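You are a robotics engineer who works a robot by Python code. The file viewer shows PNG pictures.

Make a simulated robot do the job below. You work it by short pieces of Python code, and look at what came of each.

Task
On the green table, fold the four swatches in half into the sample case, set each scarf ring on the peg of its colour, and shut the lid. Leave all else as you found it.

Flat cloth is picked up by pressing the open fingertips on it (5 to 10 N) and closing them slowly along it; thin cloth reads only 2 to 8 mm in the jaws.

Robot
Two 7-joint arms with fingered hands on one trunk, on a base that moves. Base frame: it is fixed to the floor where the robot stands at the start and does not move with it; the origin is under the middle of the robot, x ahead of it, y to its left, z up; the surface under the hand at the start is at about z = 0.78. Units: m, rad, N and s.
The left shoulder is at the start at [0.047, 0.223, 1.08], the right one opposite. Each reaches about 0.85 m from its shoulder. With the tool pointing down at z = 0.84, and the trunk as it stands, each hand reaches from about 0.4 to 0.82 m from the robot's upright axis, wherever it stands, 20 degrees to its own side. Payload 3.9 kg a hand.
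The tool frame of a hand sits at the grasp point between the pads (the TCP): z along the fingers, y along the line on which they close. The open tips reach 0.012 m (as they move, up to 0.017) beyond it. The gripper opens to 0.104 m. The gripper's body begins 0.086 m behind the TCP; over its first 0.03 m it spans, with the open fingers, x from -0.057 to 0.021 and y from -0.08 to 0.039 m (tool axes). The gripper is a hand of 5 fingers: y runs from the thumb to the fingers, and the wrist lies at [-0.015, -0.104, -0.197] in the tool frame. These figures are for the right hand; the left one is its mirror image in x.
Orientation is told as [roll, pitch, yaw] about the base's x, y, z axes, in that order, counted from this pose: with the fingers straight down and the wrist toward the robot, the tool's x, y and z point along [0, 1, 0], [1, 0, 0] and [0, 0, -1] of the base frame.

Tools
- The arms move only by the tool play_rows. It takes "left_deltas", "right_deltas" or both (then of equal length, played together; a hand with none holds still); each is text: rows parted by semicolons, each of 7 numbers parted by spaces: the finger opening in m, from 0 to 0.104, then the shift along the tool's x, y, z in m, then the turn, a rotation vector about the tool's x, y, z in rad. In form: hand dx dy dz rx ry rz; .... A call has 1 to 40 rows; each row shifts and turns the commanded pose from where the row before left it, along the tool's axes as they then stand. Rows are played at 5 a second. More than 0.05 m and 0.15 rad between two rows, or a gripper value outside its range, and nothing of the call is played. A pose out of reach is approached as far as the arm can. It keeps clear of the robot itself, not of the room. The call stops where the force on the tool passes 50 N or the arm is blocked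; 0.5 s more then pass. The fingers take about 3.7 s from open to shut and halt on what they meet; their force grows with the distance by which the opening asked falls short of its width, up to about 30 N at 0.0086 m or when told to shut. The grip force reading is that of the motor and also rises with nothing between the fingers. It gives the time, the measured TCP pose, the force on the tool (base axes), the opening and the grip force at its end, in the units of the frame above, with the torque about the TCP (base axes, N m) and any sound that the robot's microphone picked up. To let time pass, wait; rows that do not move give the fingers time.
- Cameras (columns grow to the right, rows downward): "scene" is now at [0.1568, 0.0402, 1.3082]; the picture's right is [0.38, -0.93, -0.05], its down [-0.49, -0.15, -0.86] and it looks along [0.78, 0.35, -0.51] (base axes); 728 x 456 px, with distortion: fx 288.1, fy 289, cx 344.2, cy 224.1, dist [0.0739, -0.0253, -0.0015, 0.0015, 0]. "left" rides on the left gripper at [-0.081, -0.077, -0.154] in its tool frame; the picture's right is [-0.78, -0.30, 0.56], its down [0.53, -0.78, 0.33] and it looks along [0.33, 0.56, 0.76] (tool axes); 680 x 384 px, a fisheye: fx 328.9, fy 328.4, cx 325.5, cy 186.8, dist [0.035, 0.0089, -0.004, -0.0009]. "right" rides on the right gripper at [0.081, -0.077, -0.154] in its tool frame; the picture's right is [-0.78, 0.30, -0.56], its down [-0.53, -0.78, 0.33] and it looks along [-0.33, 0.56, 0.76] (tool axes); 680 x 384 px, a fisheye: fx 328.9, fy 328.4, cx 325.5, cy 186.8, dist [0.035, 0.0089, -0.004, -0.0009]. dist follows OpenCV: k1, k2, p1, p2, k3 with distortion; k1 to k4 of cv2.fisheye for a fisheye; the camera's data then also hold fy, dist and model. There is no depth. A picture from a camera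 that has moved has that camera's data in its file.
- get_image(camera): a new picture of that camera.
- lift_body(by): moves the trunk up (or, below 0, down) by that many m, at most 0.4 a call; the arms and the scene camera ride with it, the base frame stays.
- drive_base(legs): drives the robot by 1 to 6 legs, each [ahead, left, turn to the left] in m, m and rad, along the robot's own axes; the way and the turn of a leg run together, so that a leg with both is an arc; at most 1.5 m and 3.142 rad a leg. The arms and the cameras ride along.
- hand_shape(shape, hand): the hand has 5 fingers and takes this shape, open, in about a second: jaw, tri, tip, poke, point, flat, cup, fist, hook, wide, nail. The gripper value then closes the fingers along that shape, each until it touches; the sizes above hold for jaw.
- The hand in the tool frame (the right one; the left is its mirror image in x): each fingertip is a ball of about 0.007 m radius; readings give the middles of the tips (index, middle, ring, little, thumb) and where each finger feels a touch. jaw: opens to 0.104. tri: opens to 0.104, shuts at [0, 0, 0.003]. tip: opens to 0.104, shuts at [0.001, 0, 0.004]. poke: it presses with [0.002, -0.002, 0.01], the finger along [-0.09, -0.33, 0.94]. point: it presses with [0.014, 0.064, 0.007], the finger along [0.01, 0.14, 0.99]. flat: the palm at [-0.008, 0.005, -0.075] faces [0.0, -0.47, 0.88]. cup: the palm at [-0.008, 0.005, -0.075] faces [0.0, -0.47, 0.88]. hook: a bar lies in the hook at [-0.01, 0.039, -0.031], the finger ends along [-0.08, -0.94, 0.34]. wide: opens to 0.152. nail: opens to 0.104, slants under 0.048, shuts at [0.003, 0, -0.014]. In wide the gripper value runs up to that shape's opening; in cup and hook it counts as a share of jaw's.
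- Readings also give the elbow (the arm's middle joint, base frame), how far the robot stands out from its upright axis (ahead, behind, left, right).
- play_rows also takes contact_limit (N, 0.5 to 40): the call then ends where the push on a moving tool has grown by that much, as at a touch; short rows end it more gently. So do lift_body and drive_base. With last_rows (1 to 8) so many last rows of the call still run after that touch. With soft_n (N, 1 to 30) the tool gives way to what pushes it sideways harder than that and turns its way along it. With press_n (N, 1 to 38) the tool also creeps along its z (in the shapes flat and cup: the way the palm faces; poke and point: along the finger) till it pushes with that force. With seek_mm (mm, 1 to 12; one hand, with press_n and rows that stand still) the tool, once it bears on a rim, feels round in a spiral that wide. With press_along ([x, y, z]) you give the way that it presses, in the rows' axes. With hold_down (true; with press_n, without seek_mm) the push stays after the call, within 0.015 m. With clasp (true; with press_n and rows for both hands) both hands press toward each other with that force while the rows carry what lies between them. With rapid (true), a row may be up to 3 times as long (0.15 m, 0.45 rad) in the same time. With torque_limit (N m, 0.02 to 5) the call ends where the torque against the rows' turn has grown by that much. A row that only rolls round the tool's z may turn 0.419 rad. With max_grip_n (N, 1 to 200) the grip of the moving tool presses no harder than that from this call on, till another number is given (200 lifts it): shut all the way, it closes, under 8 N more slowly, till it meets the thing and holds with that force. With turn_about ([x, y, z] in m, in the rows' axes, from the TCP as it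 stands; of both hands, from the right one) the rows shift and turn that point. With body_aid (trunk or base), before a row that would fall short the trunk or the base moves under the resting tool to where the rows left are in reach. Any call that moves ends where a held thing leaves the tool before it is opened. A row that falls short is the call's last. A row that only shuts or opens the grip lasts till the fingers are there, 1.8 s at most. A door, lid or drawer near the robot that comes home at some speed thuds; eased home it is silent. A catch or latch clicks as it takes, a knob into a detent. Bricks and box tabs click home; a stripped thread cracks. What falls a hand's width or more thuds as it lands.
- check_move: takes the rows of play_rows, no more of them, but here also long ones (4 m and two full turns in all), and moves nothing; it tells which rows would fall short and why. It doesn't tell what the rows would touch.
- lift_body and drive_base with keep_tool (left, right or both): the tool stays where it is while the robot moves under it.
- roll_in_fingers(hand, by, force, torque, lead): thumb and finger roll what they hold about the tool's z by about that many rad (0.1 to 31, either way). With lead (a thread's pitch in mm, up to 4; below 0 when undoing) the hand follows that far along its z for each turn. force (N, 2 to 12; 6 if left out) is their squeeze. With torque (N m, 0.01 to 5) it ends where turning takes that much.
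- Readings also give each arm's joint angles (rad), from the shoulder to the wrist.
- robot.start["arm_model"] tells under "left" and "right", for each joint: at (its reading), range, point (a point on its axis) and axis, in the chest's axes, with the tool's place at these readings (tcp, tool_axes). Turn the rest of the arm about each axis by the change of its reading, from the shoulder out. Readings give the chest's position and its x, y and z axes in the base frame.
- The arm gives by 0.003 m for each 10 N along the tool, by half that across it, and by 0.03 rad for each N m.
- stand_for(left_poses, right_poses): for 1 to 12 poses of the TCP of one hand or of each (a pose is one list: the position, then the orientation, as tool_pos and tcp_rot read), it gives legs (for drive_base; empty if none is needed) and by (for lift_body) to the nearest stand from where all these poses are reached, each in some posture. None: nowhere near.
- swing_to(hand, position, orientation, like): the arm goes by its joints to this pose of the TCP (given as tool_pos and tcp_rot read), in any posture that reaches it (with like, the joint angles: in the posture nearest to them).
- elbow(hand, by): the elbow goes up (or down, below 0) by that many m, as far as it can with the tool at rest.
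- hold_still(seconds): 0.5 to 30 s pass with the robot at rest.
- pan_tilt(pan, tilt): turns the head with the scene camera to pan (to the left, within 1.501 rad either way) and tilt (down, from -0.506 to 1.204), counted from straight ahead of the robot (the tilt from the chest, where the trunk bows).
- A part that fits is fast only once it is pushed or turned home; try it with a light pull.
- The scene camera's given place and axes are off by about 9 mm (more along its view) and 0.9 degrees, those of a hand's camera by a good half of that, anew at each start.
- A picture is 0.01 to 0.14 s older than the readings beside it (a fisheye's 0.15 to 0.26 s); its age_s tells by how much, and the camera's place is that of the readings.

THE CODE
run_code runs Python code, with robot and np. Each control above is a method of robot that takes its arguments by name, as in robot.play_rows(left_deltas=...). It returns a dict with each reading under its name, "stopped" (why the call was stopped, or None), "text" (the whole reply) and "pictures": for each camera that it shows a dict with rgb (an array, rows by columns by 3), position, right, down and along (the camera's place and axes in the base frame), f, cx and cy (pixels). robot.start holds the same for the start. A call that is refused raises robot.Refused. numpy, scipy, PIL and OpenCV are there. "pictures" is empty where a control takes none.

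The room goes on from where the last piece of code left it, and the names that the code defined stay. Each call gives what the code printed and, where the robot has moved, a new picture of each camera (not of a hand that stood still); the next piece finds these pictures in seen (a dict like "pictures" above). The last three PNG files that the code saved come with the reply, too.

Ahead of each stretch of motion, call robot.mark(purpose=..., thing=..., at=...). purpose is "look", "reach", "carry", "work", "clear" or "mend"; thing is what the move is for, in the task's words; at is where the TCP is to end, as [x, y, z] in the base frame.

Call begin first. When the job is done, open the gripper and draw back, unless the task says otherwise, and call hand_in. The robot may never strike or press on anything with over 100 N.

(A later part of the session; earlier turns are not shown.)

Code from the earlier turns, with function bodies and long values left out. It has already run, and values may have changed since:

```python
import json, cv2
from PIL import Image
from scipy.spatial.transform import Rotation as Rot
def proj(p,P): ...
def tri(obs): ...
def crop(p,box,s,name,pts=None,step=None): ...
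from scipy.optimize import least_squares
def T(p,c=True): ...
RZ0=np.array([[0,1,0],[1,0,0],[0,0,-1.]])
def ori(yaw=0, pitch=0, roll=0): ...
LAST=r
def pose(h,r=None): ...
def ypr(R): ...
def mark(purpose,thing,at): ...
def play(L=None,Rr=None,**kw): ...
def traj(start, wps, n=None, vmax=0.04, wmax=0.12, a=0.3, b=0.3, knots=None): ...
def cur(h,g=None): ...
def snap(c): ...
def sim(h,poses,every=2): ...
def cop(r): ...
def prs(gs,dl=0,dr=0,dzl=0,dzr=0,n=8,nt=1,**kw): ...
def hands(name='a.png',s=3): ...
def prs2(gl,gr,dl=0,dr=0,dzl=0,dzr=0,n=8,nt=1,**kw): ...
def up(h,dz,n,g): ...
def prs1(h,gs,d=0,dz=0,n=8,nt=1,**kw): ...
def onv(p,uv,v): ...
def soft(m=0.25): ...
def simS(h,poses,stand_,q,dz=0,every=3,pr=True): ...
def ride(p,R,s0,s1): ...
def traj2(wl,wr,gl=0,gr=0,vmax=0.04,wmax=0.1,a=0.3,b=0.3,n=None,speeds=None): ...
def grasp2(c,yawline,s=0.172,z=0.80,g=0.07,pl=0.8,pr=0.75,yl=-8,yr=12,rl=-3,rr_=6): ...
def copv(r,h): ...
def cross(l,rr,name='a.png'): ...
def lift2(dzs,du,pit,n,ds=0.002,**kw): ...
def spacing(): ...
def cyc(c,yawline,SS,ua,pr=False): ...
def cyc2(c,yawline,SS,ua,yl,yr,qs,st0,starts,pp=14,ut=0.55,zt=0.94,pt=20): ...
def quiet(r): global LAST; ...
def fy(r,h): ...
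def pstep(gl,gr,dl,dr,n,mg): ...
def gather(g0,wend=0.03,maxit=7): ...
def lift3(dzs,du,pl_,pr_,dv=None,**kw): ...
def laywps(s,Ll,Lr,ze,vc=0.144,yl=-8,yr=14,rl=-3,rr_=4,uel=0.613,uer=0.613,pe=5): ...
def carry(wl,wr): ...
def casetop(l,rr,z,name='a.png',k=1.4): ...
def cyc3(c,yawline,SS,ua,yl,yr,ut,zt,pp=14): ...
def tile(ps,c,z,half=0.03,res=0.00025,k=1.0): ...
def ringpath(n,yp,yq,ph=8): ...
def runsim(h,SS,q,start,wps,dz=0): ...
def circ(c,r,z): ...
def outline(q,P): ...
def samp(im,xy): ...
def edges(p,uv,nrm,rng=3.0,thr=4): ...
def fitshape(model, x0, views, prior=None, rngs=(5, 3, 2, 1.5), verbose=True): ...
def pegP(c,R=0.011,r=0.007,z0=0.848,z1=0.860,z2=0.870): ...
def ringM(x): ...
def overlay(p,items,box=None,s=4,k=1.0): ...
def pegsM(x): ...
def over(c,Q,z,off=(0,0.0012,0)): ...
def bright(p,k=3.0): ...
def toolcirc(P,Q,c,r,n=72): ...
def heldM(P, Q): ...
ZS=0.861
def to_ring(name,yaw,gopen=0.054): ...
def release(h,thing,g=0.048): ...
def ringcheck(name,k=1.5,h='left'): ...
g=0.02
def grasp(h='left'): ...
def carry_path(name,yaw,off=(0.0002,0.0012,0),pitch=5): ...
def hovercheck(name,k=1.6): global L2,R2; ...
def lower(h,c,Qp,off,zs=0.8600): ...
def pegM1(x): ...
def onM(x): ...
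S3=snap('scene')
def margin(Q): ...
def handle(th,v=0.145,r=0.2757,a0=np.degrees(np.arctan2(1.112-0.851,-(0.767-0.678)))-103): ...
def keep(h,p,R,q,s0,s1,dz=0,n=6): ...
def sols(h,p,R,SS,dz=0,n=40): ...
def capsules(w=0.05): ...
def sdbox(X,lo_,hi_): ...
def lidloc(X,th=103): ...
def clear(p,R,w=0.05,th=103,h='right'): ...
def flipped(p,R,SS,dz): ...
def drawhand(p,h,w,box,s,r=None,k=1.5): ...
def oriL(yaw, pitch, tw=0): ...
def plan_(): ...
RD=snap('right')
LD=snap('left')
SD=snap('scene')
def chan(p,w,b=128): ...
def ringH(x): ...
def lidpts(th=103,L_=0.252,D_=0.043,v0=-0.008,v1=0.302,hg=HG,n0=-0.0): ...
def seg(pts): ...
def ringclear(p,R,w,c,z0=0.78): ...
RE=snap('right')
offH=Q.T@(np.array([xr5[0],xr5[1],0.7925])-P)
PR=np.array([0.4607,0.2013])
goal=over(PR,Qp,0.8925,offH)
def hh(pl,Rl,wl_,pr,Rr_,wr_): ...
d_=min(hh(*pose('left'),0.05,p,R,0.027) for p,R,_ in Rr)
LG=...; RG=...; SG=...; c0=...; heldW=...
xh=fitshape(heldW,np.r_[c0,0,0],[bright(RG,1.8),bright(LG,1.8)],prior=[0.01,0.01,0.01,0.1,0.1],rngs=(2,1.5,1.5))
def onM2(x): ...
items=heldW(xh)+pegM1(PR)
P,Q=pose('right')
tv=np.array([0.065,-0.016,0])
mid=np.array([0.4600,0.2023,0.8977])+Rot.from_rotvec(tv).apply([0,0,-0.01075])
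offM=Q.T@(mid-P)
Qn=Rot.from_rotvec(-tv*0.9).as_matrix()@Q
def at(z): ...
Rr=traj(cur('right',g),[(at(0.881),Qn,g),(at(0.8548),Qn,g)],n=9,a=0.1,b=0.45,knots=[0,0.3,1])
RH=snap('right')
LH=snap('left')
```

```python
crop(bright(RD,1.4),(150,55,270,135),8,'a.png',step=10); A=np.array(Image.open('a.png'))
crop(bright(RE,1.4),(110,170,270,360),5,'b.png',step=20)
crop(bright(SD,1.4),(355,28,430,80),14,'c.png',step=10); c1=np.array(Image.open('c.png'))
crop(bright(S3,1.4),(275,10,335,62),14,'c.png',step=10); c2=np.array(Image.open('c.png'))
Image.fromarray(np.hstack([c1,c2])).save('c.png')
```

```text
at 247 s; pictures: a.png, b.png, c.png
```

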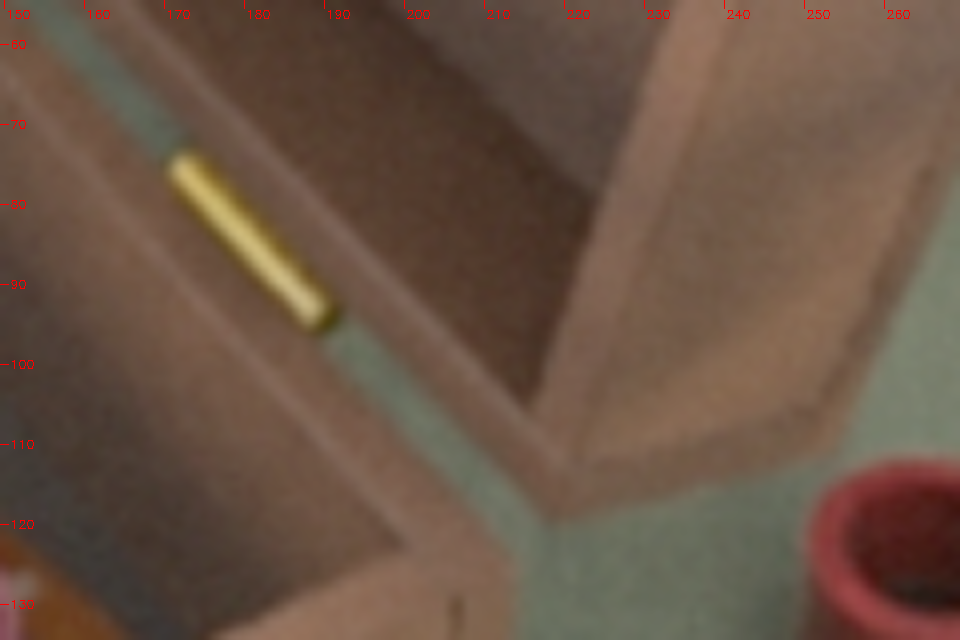

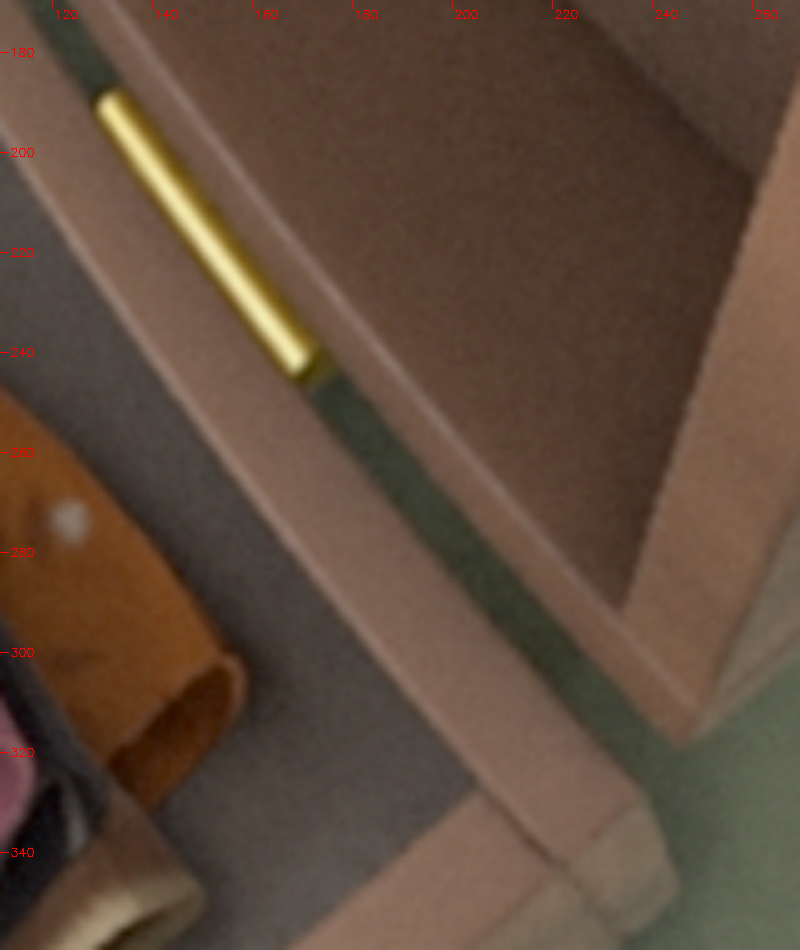

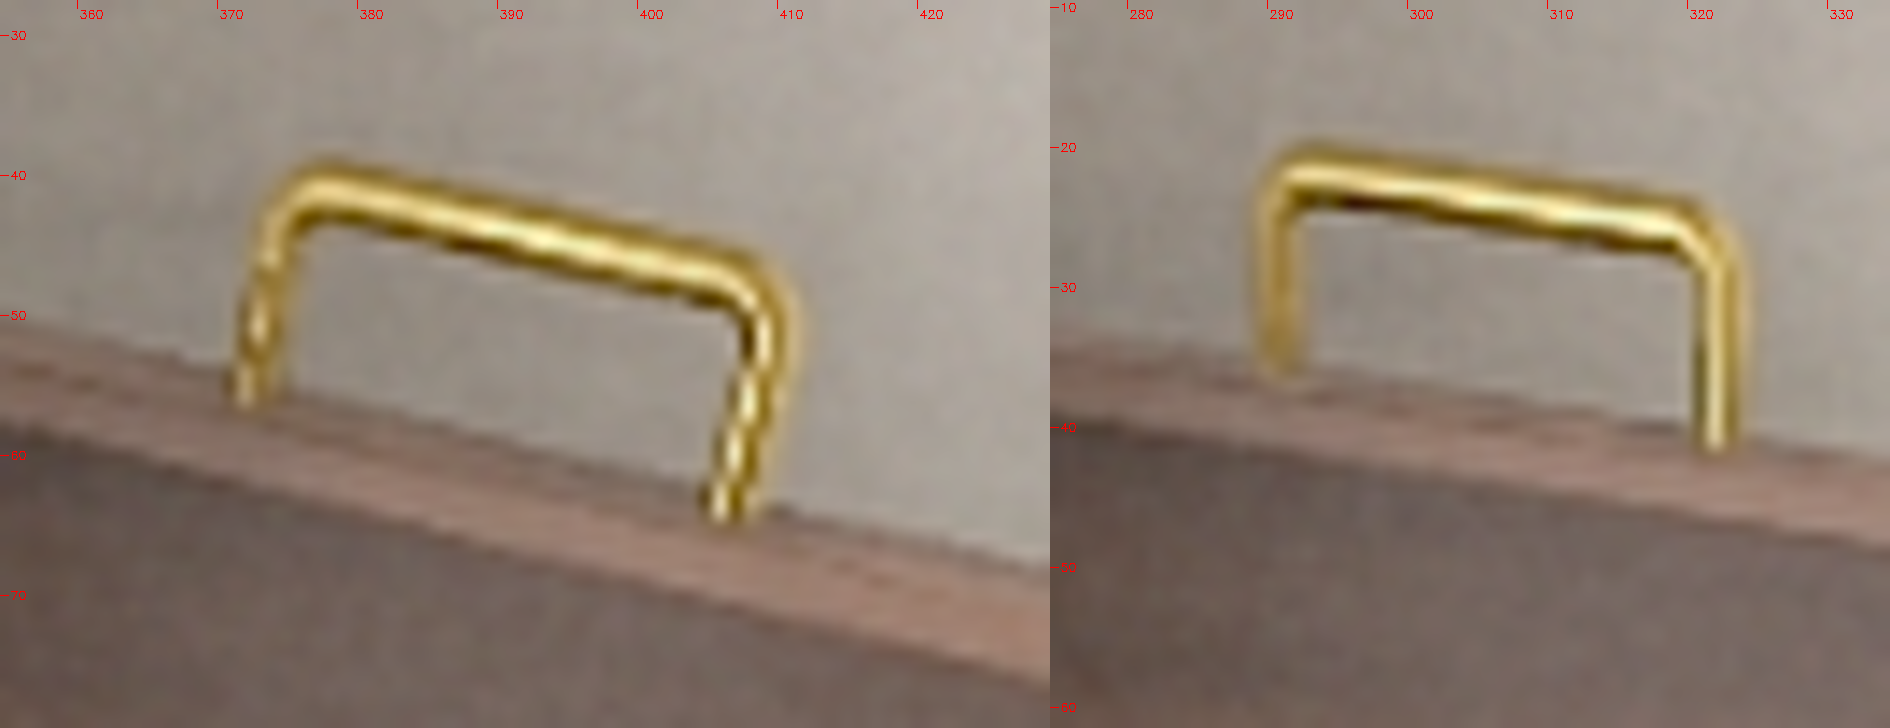

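```python
def px(x,y,box,s): return np.array([[box[0]+x/s-0.5,box[1]+y/s-0.5]])
bA=(150,55); bB=(110,170)
tRD,tRE,tSD,tS3=T(RD),T(RE),T(SD),T(S3)
print('barrel left end',tri([(tRD,px(180,160,bA,8)),(tRE,px(108,98,bB,5))]))
print('barrel right end',tri([(tRD,px(328,322,bA,8)),(tRE,px(316,368,bB,5))]))
print('lid corner',tri([(tRD,px(548,524,bA,8)),(tRE,px(684,748,bB,5))]))
print('case corner',tri([(tRD,px(512,556,bA,8)),(tRE,px(645,795,bB,5))]))
c1=[px(278,180,(355,28),14),px(790,288,(355,28),14),px(252,400,(355,28),14),px(728,518,(355,28),14)]
c2=[px(1281-1050,172,(275,10),14),px(1722-1050,228,(275,10),14),px(1281-1050,375,(275,10),14),px(1720-1050,447,(275,10),14)]
for a,b in zip(c1,c2): print(tri([(tSD,a),(tS3,b)]))
# model
def frame(x,th):
    # x: uh,vc,zh,psi
    Rz=Rot.from_euler('z',x[3]).as_matrix(); a=np.radians(th)
    return np.array(x[:3]),Rz@np.array([[-np.cos(a),0,np.sin(a)],[0,1,0],[np.sin(a),0,np.cos(a)]]).T
def lidM(x):
    # uh,vc,zh,psi,theta,l0,l1,n0,n1,halfW
    o,F=frame(x,np.degrees(x[4])); f=lambda l,v,n:o+F@np.array([l,v,n]); l0,l1,n0,n1,w=x[5:10]
    return f,(l0,l1,n0,n1,w)
x0=np.array([0.677,0.147,0.848,0.0157,np.radians(103),0.003,0.254,0.001,0.041,0.155])
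def lidE(x):
    f,(l0,l1,n0,n1,w)=lidM(x)
    return {'rim_r':(f(l0,-w,n0),f(l1,-w,n0)),'back_r':(f(l0,-w,n1),f(l1,-w,n1)),'rim_l':(f(l0,w,n0),f(l1,w,n0)),'top_rim':(f(l1,-w,n0),f(l1,w,n0)),'top_back':(f(l1,-w,n1),f(l1,w,n1)),'bot_rim':(f(l0,-w,n0),f(l0,w,n0)),'bot_r':(f(l0,-w,n0),f(l0,-w,n1))}
def drawE(p,E,box,s,k=1.5):
    return overlay(bright(p,k),[(np.vstack([np.linspace(a,b,15),np.linspace(b,a,15)]),'loop') for a,b in E.values()],box=box,s=s)
Image.fromarray(np.hstack([drawE(SD,lidE(x0),(305,30,475,200),5),drawE(S3,lidE(x0),(225,10,395,180),5)])).save('a.png')
Image.fromarray(drawE(RE,lidE(x0),(0,0,560,384),2.5)).save('b.png')
```

```text
barrel left end (array([0.6748, 0.0628, 0.8496]), [0.0002, 0.0002])
barrel right end (array([0.676 , 0.0316, 0.8485]), [0.0, 0.0])
lid corner (array([ 0.6783, -0.0079,  0.8508]), [0.0003, 0.0003])
case corner (array([ 0.6742, -0.0082,  0.8487]), [0.0005, 0.0005])
(array([0.8161, 0.2154, 1.0942]), [0.0009, 0.0009])
(array([0.7642, 0.1075, 1.1151]), [0.0005, 0.0005])
(array([0.7737, 0.1965, 1.0799]), [0.0007, 0.0007])
(array([0.7732, 0.114 , 1.0804]), [0.0005, 0.0005])
at 247 s; pictures: a.png, b.png
```

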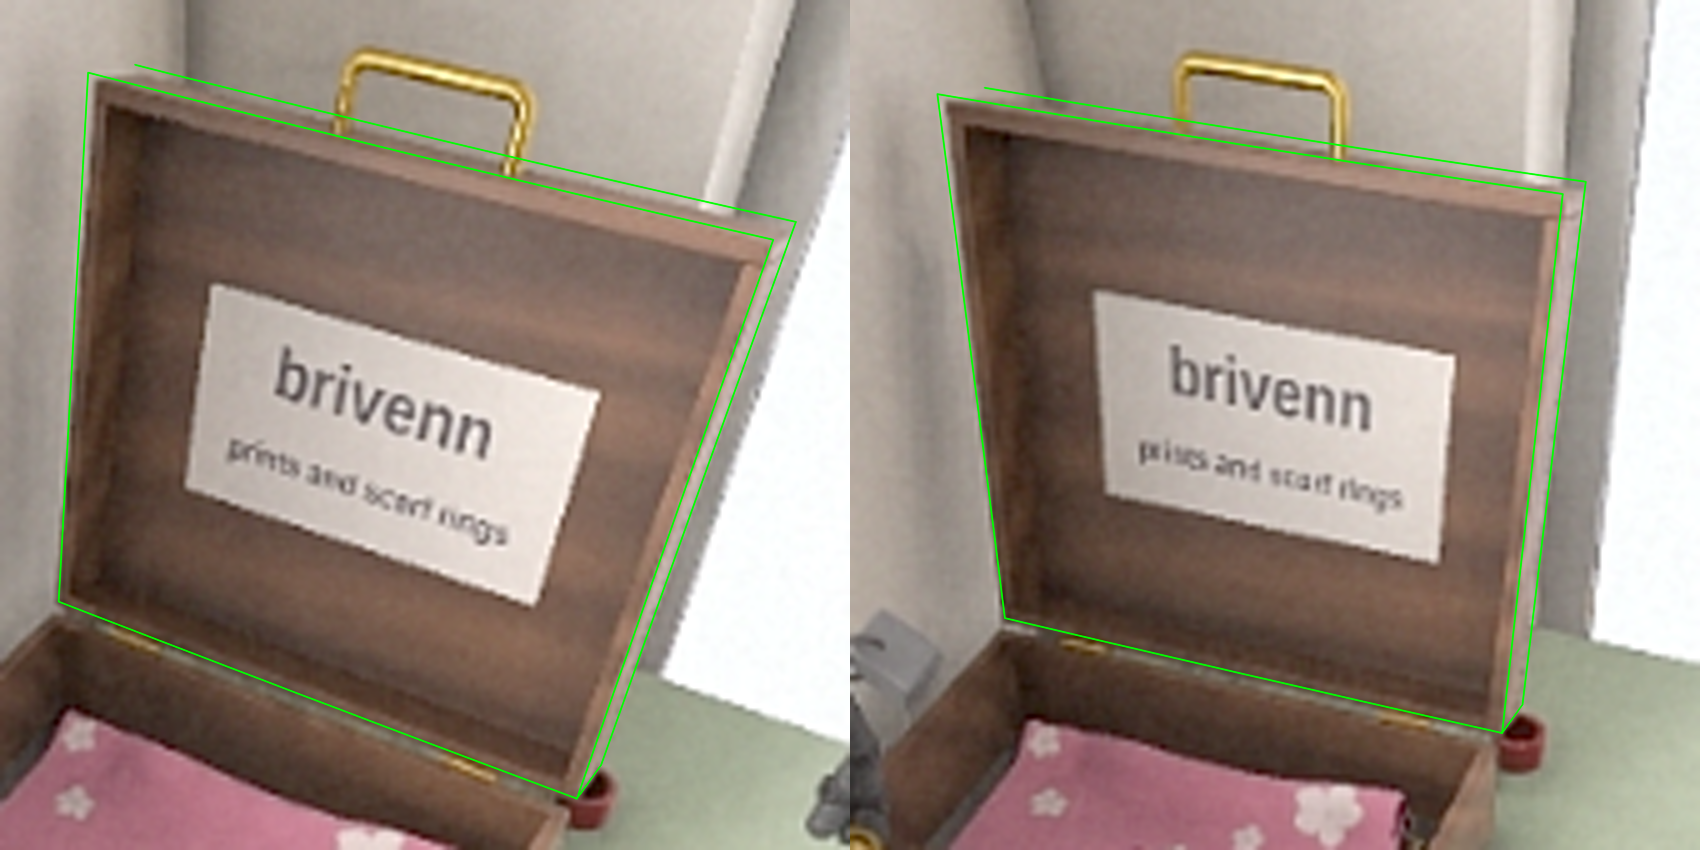

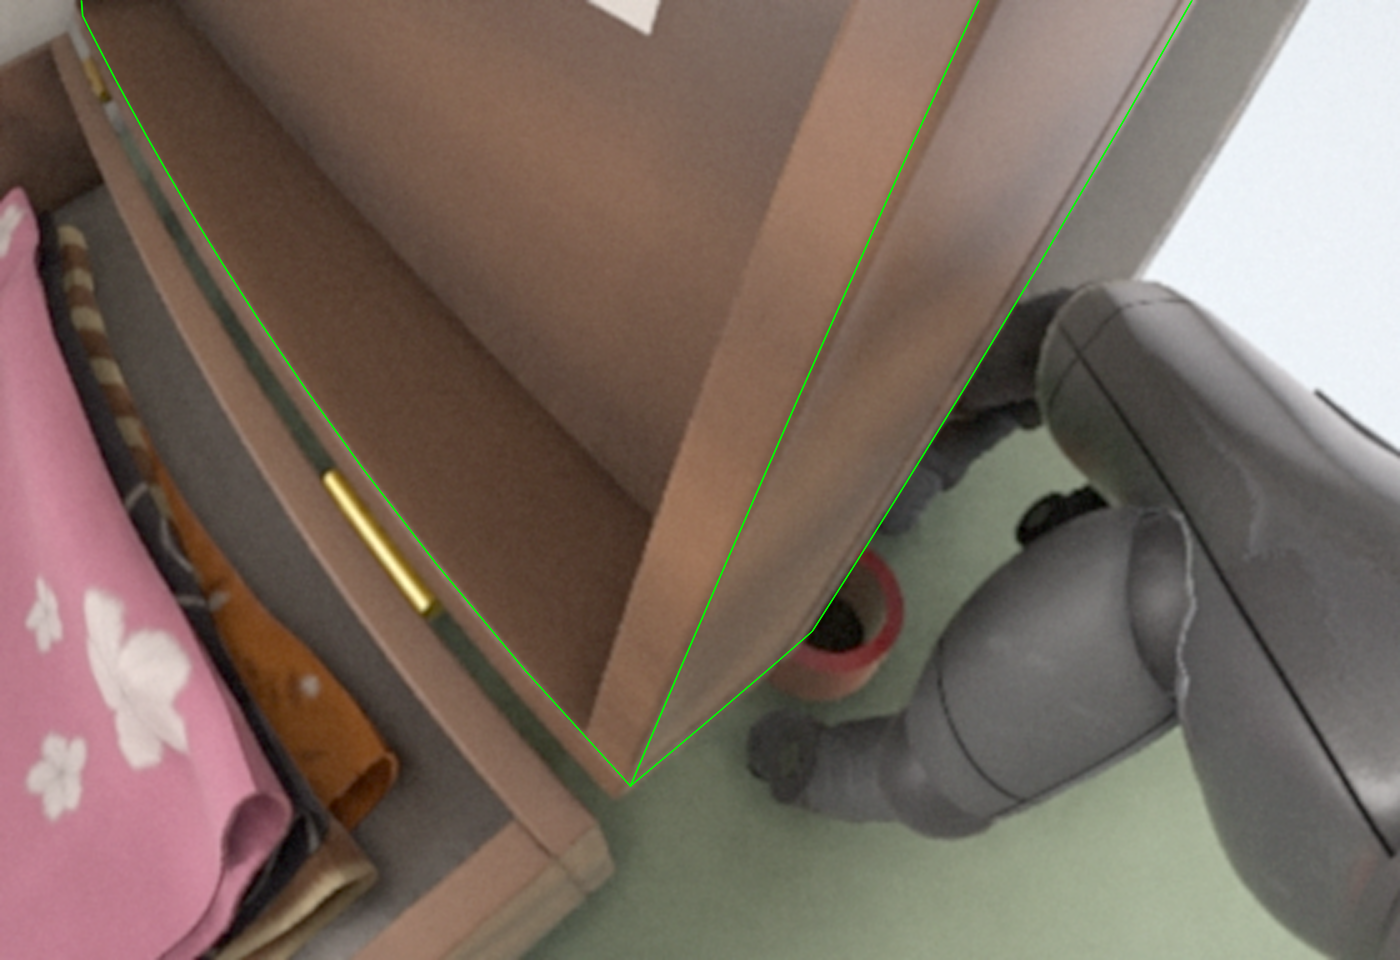

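```python
views=[(RE,['rim_r','back_r','bot_r']),(RD,['back_r','bot_r','bot_rim']),(SD,['rim_l','top_back','back_r']),(S3,['rim_l','top_back','back_r']),(RG,['rim_l']),(LD,['rim_l'])]
x=x0.copy(); x[4]=np.radians(104.5); x[6]=0.250
pri_=np.array([0.001,0.003,0.001,0.004,0.05,0.002,0.01,0.001,0.005,0.003]); xprior=np.array([0.6745,0.1465,0.8485,0.0157,np.radians(104.5),0.002,0.252,0.001,0.041,0.155])
for rng in (4,3,2,1.5):
    obs=[]
    for p,names in views:
        q=T(p); E=lidE(x); pb=bright(p,1.5); h_,w_=p['rgb'].shape[:2]
        for nm in names:
            ts=np.linspace(0.06,0.94,40); X=E[nm][0]+ts[:,None]*(E[nm][1]-E[nm][0]); uv=proj(q,X)
            ok0=(uv[:,0]>6)&(uv[:,0]<w_-6)&(uv[:,1]>6)&(uv[:,1]<h_-6)
            if ok0.sum()<5: continue
            tn=np.gradient(uv,axis=0); tn/=np.linalg.norm(tn,axis=1)[:,None]; nr=np.c_[tn[:,1],-tn[:,0]]
            off_,ok,g_=edges(pb,uv[ok0],nr[ok0],rng)
            obs.append((q,nm,ts[ok0][ok],(uv[ok0]+off_[:,None]*nr[ok0])[ok],nr[ok0][ok]))
    def f(x):
        E=lidE(x); r=[np.sum((proj(q,E[nm][0]+t[:,None]*(E[nm][1]-E[nm][0]))-e)*nr,1)*(0.25) for q,nm,t,e,nr in obs if len(t)]
        return np.concatenate(r+[(x-xprior)/pri_])
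    s=least_squares(f,x,loss='soft_l1',f_scale=0.3,x_scale=pri_); x=s.x
XL=x.copy(); print(XL.round(4),np.degrees(XL[4]),np.median(abs(s.fun))*4)
fL,_=lidM(XL)
def hres(y):
    l,n,w,dv=y; r=[]
    for q,cc in ((tSD,c1),(tS3,c2)):
        P_=np.array([fL(l,w+dv,n),fL(l,-w+dv,n),fL(XL[6],w+dv,n),fL(XL[6],-w+dv,n)]); r.append((proj(q,P_)-np.vstack(cc)).ravel())
    return np.concatenate(r+[[dv/0.002]])
s=least_squares(hres,[0.285,0.02,0.042,0]); YH=s.x; print(YH.round(4),s.fun.round(1))
print('bar centre',fL(YH[0],0,YH[1]).round(4))
def handE(x,y):
    f,_=lidM(x); l,n,w,dv=y
    return {'a':(f(x[6],w,n),f(l,w,n)),'b':(f(l,w,n),f(l,-w,n)),'c':(f(l,-w,n),f(x[6],-w,n))}
E={**lidE(XL),**handE(XL,YH)}
Image.fromarray(np.hstack([drawE(SD,E,(305,30,475,200),5),drawE(S3,E,(225,10,395,180),5)])).save('a.png')
Image.fromarray(drawE(RE,E,(0,0,560,384),2.5)).save('b.png')
```

```text
code135:12: RuntimeWarning: invalid value encountered in divide
  tn=np.gradient(uv,axis=0); tn/=np.linalg.norm(tn,axis=1)[:,None]; nr=np.c_[tn[:,1],-tn[:,0]]
[0.6744 0.1464 0.8486 0.0191 1.8349 0.0023 0.2515 0.0009 0.0398 0.1548] 105.13414634855793 0.20879653220772
[0.2799 0.0184 0.04   0.0002] [ 0.8  0.  -0.3  0.2 -0.1  0.1  0.1 -0.1 -0.5 -0.4  0.3  0.3 -0.1  0.1 -0.1 -0.   0.1]
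bar centre [0.7653 0.1481 1.114 ]
at 247 s; pictures: a.png, b.png
```

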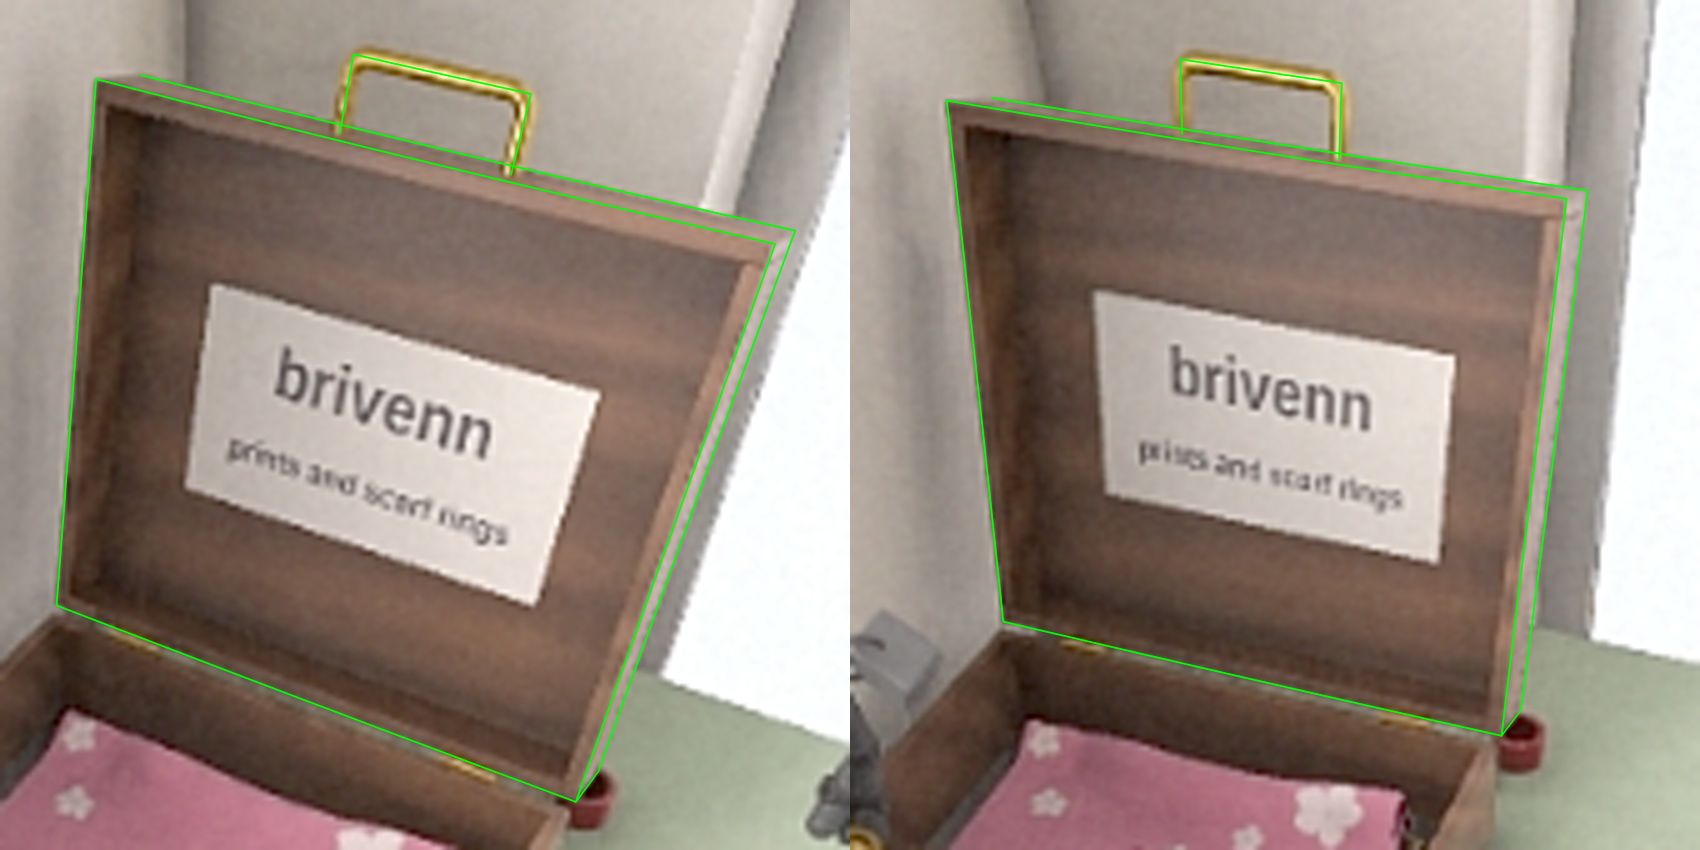

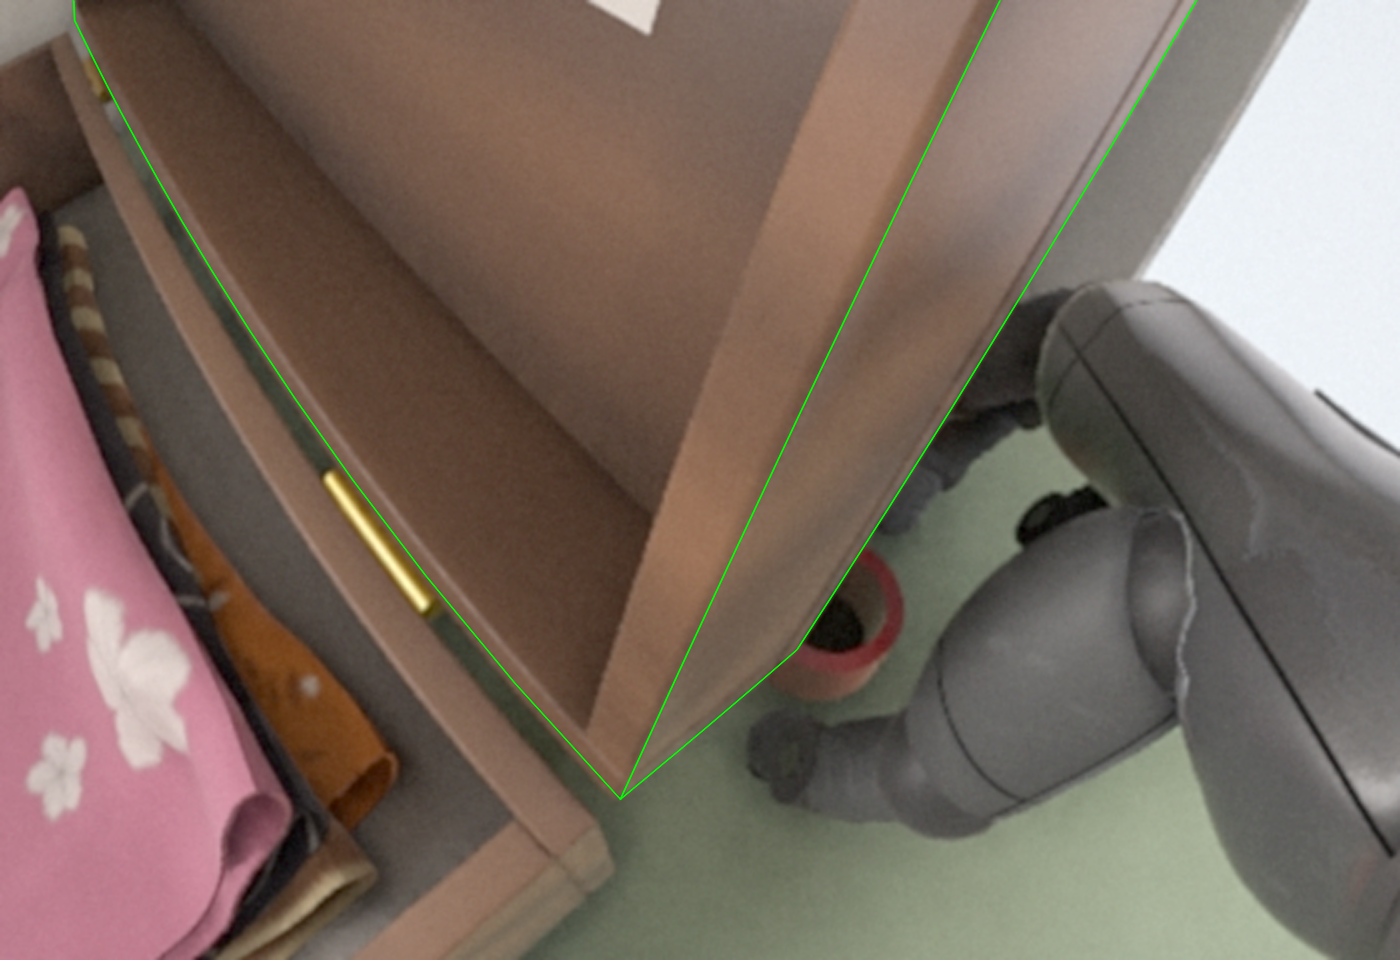

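```python
crop(bright(RH,1.7),(0,70,160,384),3,'a.png',step=20); a=np.array(Image.open('a.png'))
crop(bright(LH,1.7),(170,110,380,360),4,'b.png',step=20); b=np.array(Image.open('b.png'))
Image.fromarray(np.hstack([np.pad(a,((0,58),(0,0),(0,0))),b])).save('a.png')
crop(bright(SD,1.4),(455,150,555,235),10,'b.png',step=10)
crop(bright(RD,1.4),(280,100,500,350),4,'c.png',step=20)
```

```text
at 247 s; pictures: a.png, b.png, c.png
```

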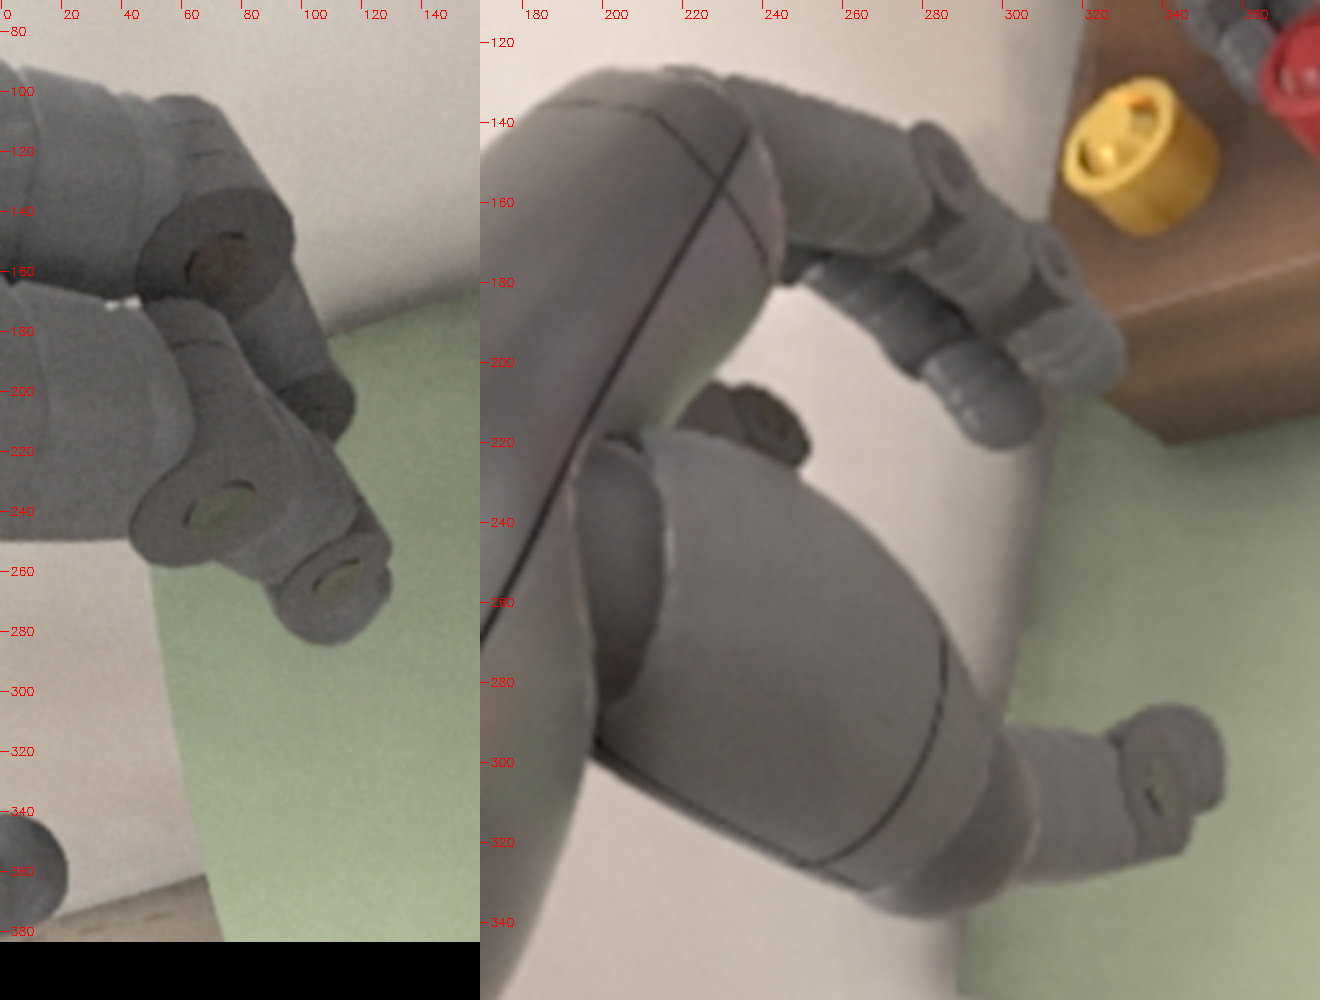

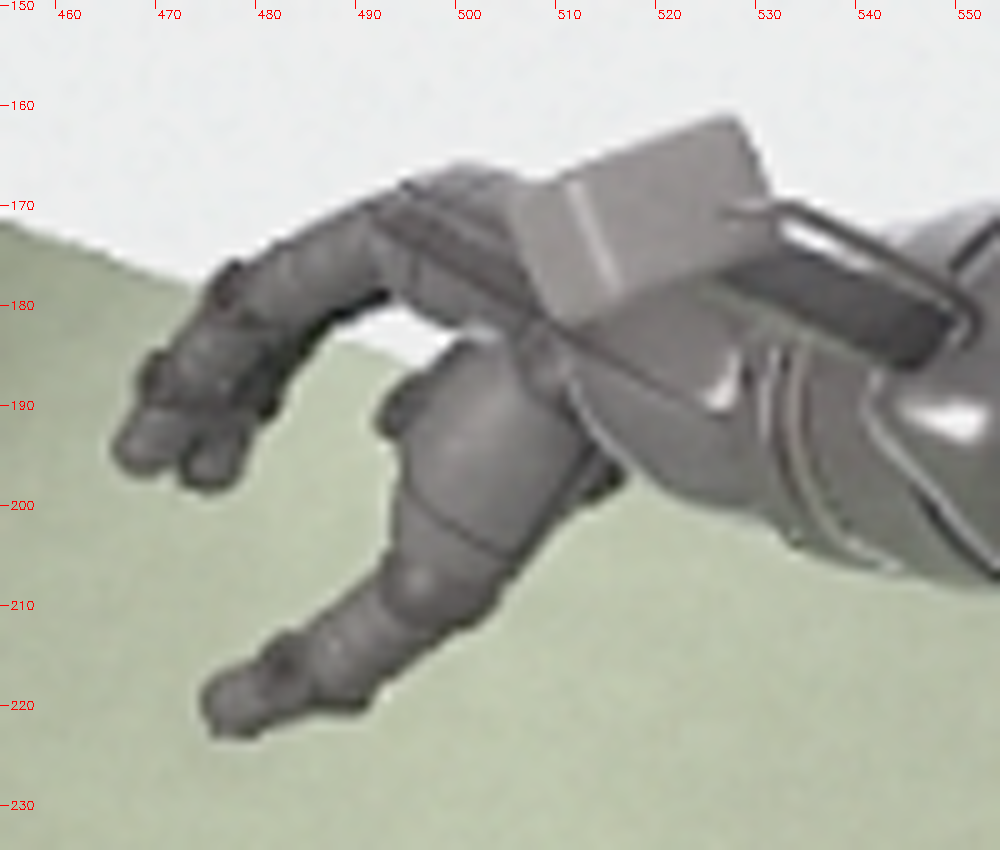

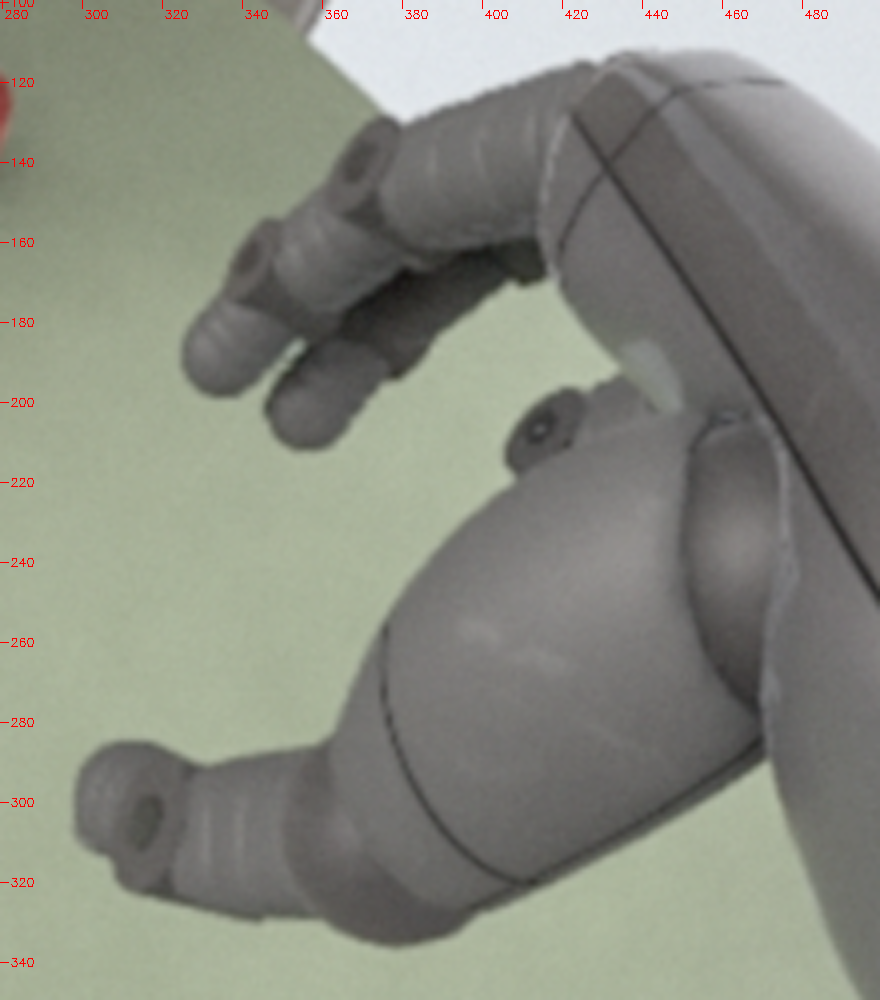

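```python
P,Q=pose('left'); tRH,tLH=T(RH),T(LH)
for nm,a,b in (('ixPIP',(221,508),(463,168)),('ixDIP',(338,575),(573,258))):
    X,e=tri([(tRH,px(*a,(0,70),3)),(tLH,px(*b,(170,110),4))]); print(nm,(Q.T@(X-P)).round(4),e)
print(LAST['left_fingertips'])
Pr,Qr=np.array([0.6593,-0.14,0.8805]),ori(27.2,4.1,19.0)
for nm,a,b in (('thIP',(282,662),(147,822)),('thMCP',(438,572),(385,850)),('thtip',(236,702),(132,795)),('ixDIP',(152,372),(249,264)),('ixPIP',(224,287),(358,160)),('ixtip',(142,445),(222,357))):
    X,e=tri([(tSD,px(*a,(455,150),10)),(tRD,px(*b,(280,100),4))]); print(nm,(Qr.T@(X-Pr)).round(4),e)
```

```text
ixPIP [-0.0176  0.0436 -0.037 ] [0.0009, 0.0009]
ixDIP [-0.0162  0.0402 -0.0116] [0.0006, 0.0006]
[[-0.0075, 0.0309, 0.0038], [0.0101, 0.0318, 0.0031], [0.0251, -0.0071, -0.0564], [0.036, -0.0075, -0.0621], [0.0003, -0.0326, 0.0031]]
thIP [ 0.0097 -0.0416 -0.0222] [0.0009, 0.0009]
thMCP [ 0.0088 -0.0461 -0.0618] [0.0009, 0.0009]
thtip [-0.0009 -0.0325  0.002 ] [0.0006, 0.0006]
ixDIP [ 0.016   0.0429 -0.0118] [0.0014, 0.0014]
ixPIP [ 0.0175  0.0469 -0.037 ] [0.0007, 0.0007]
ixtip [0.0081 0.0365 0.003 ] [0.0011, 0.0011]
at 247 s; pictures: none, as the robot has not moved
```

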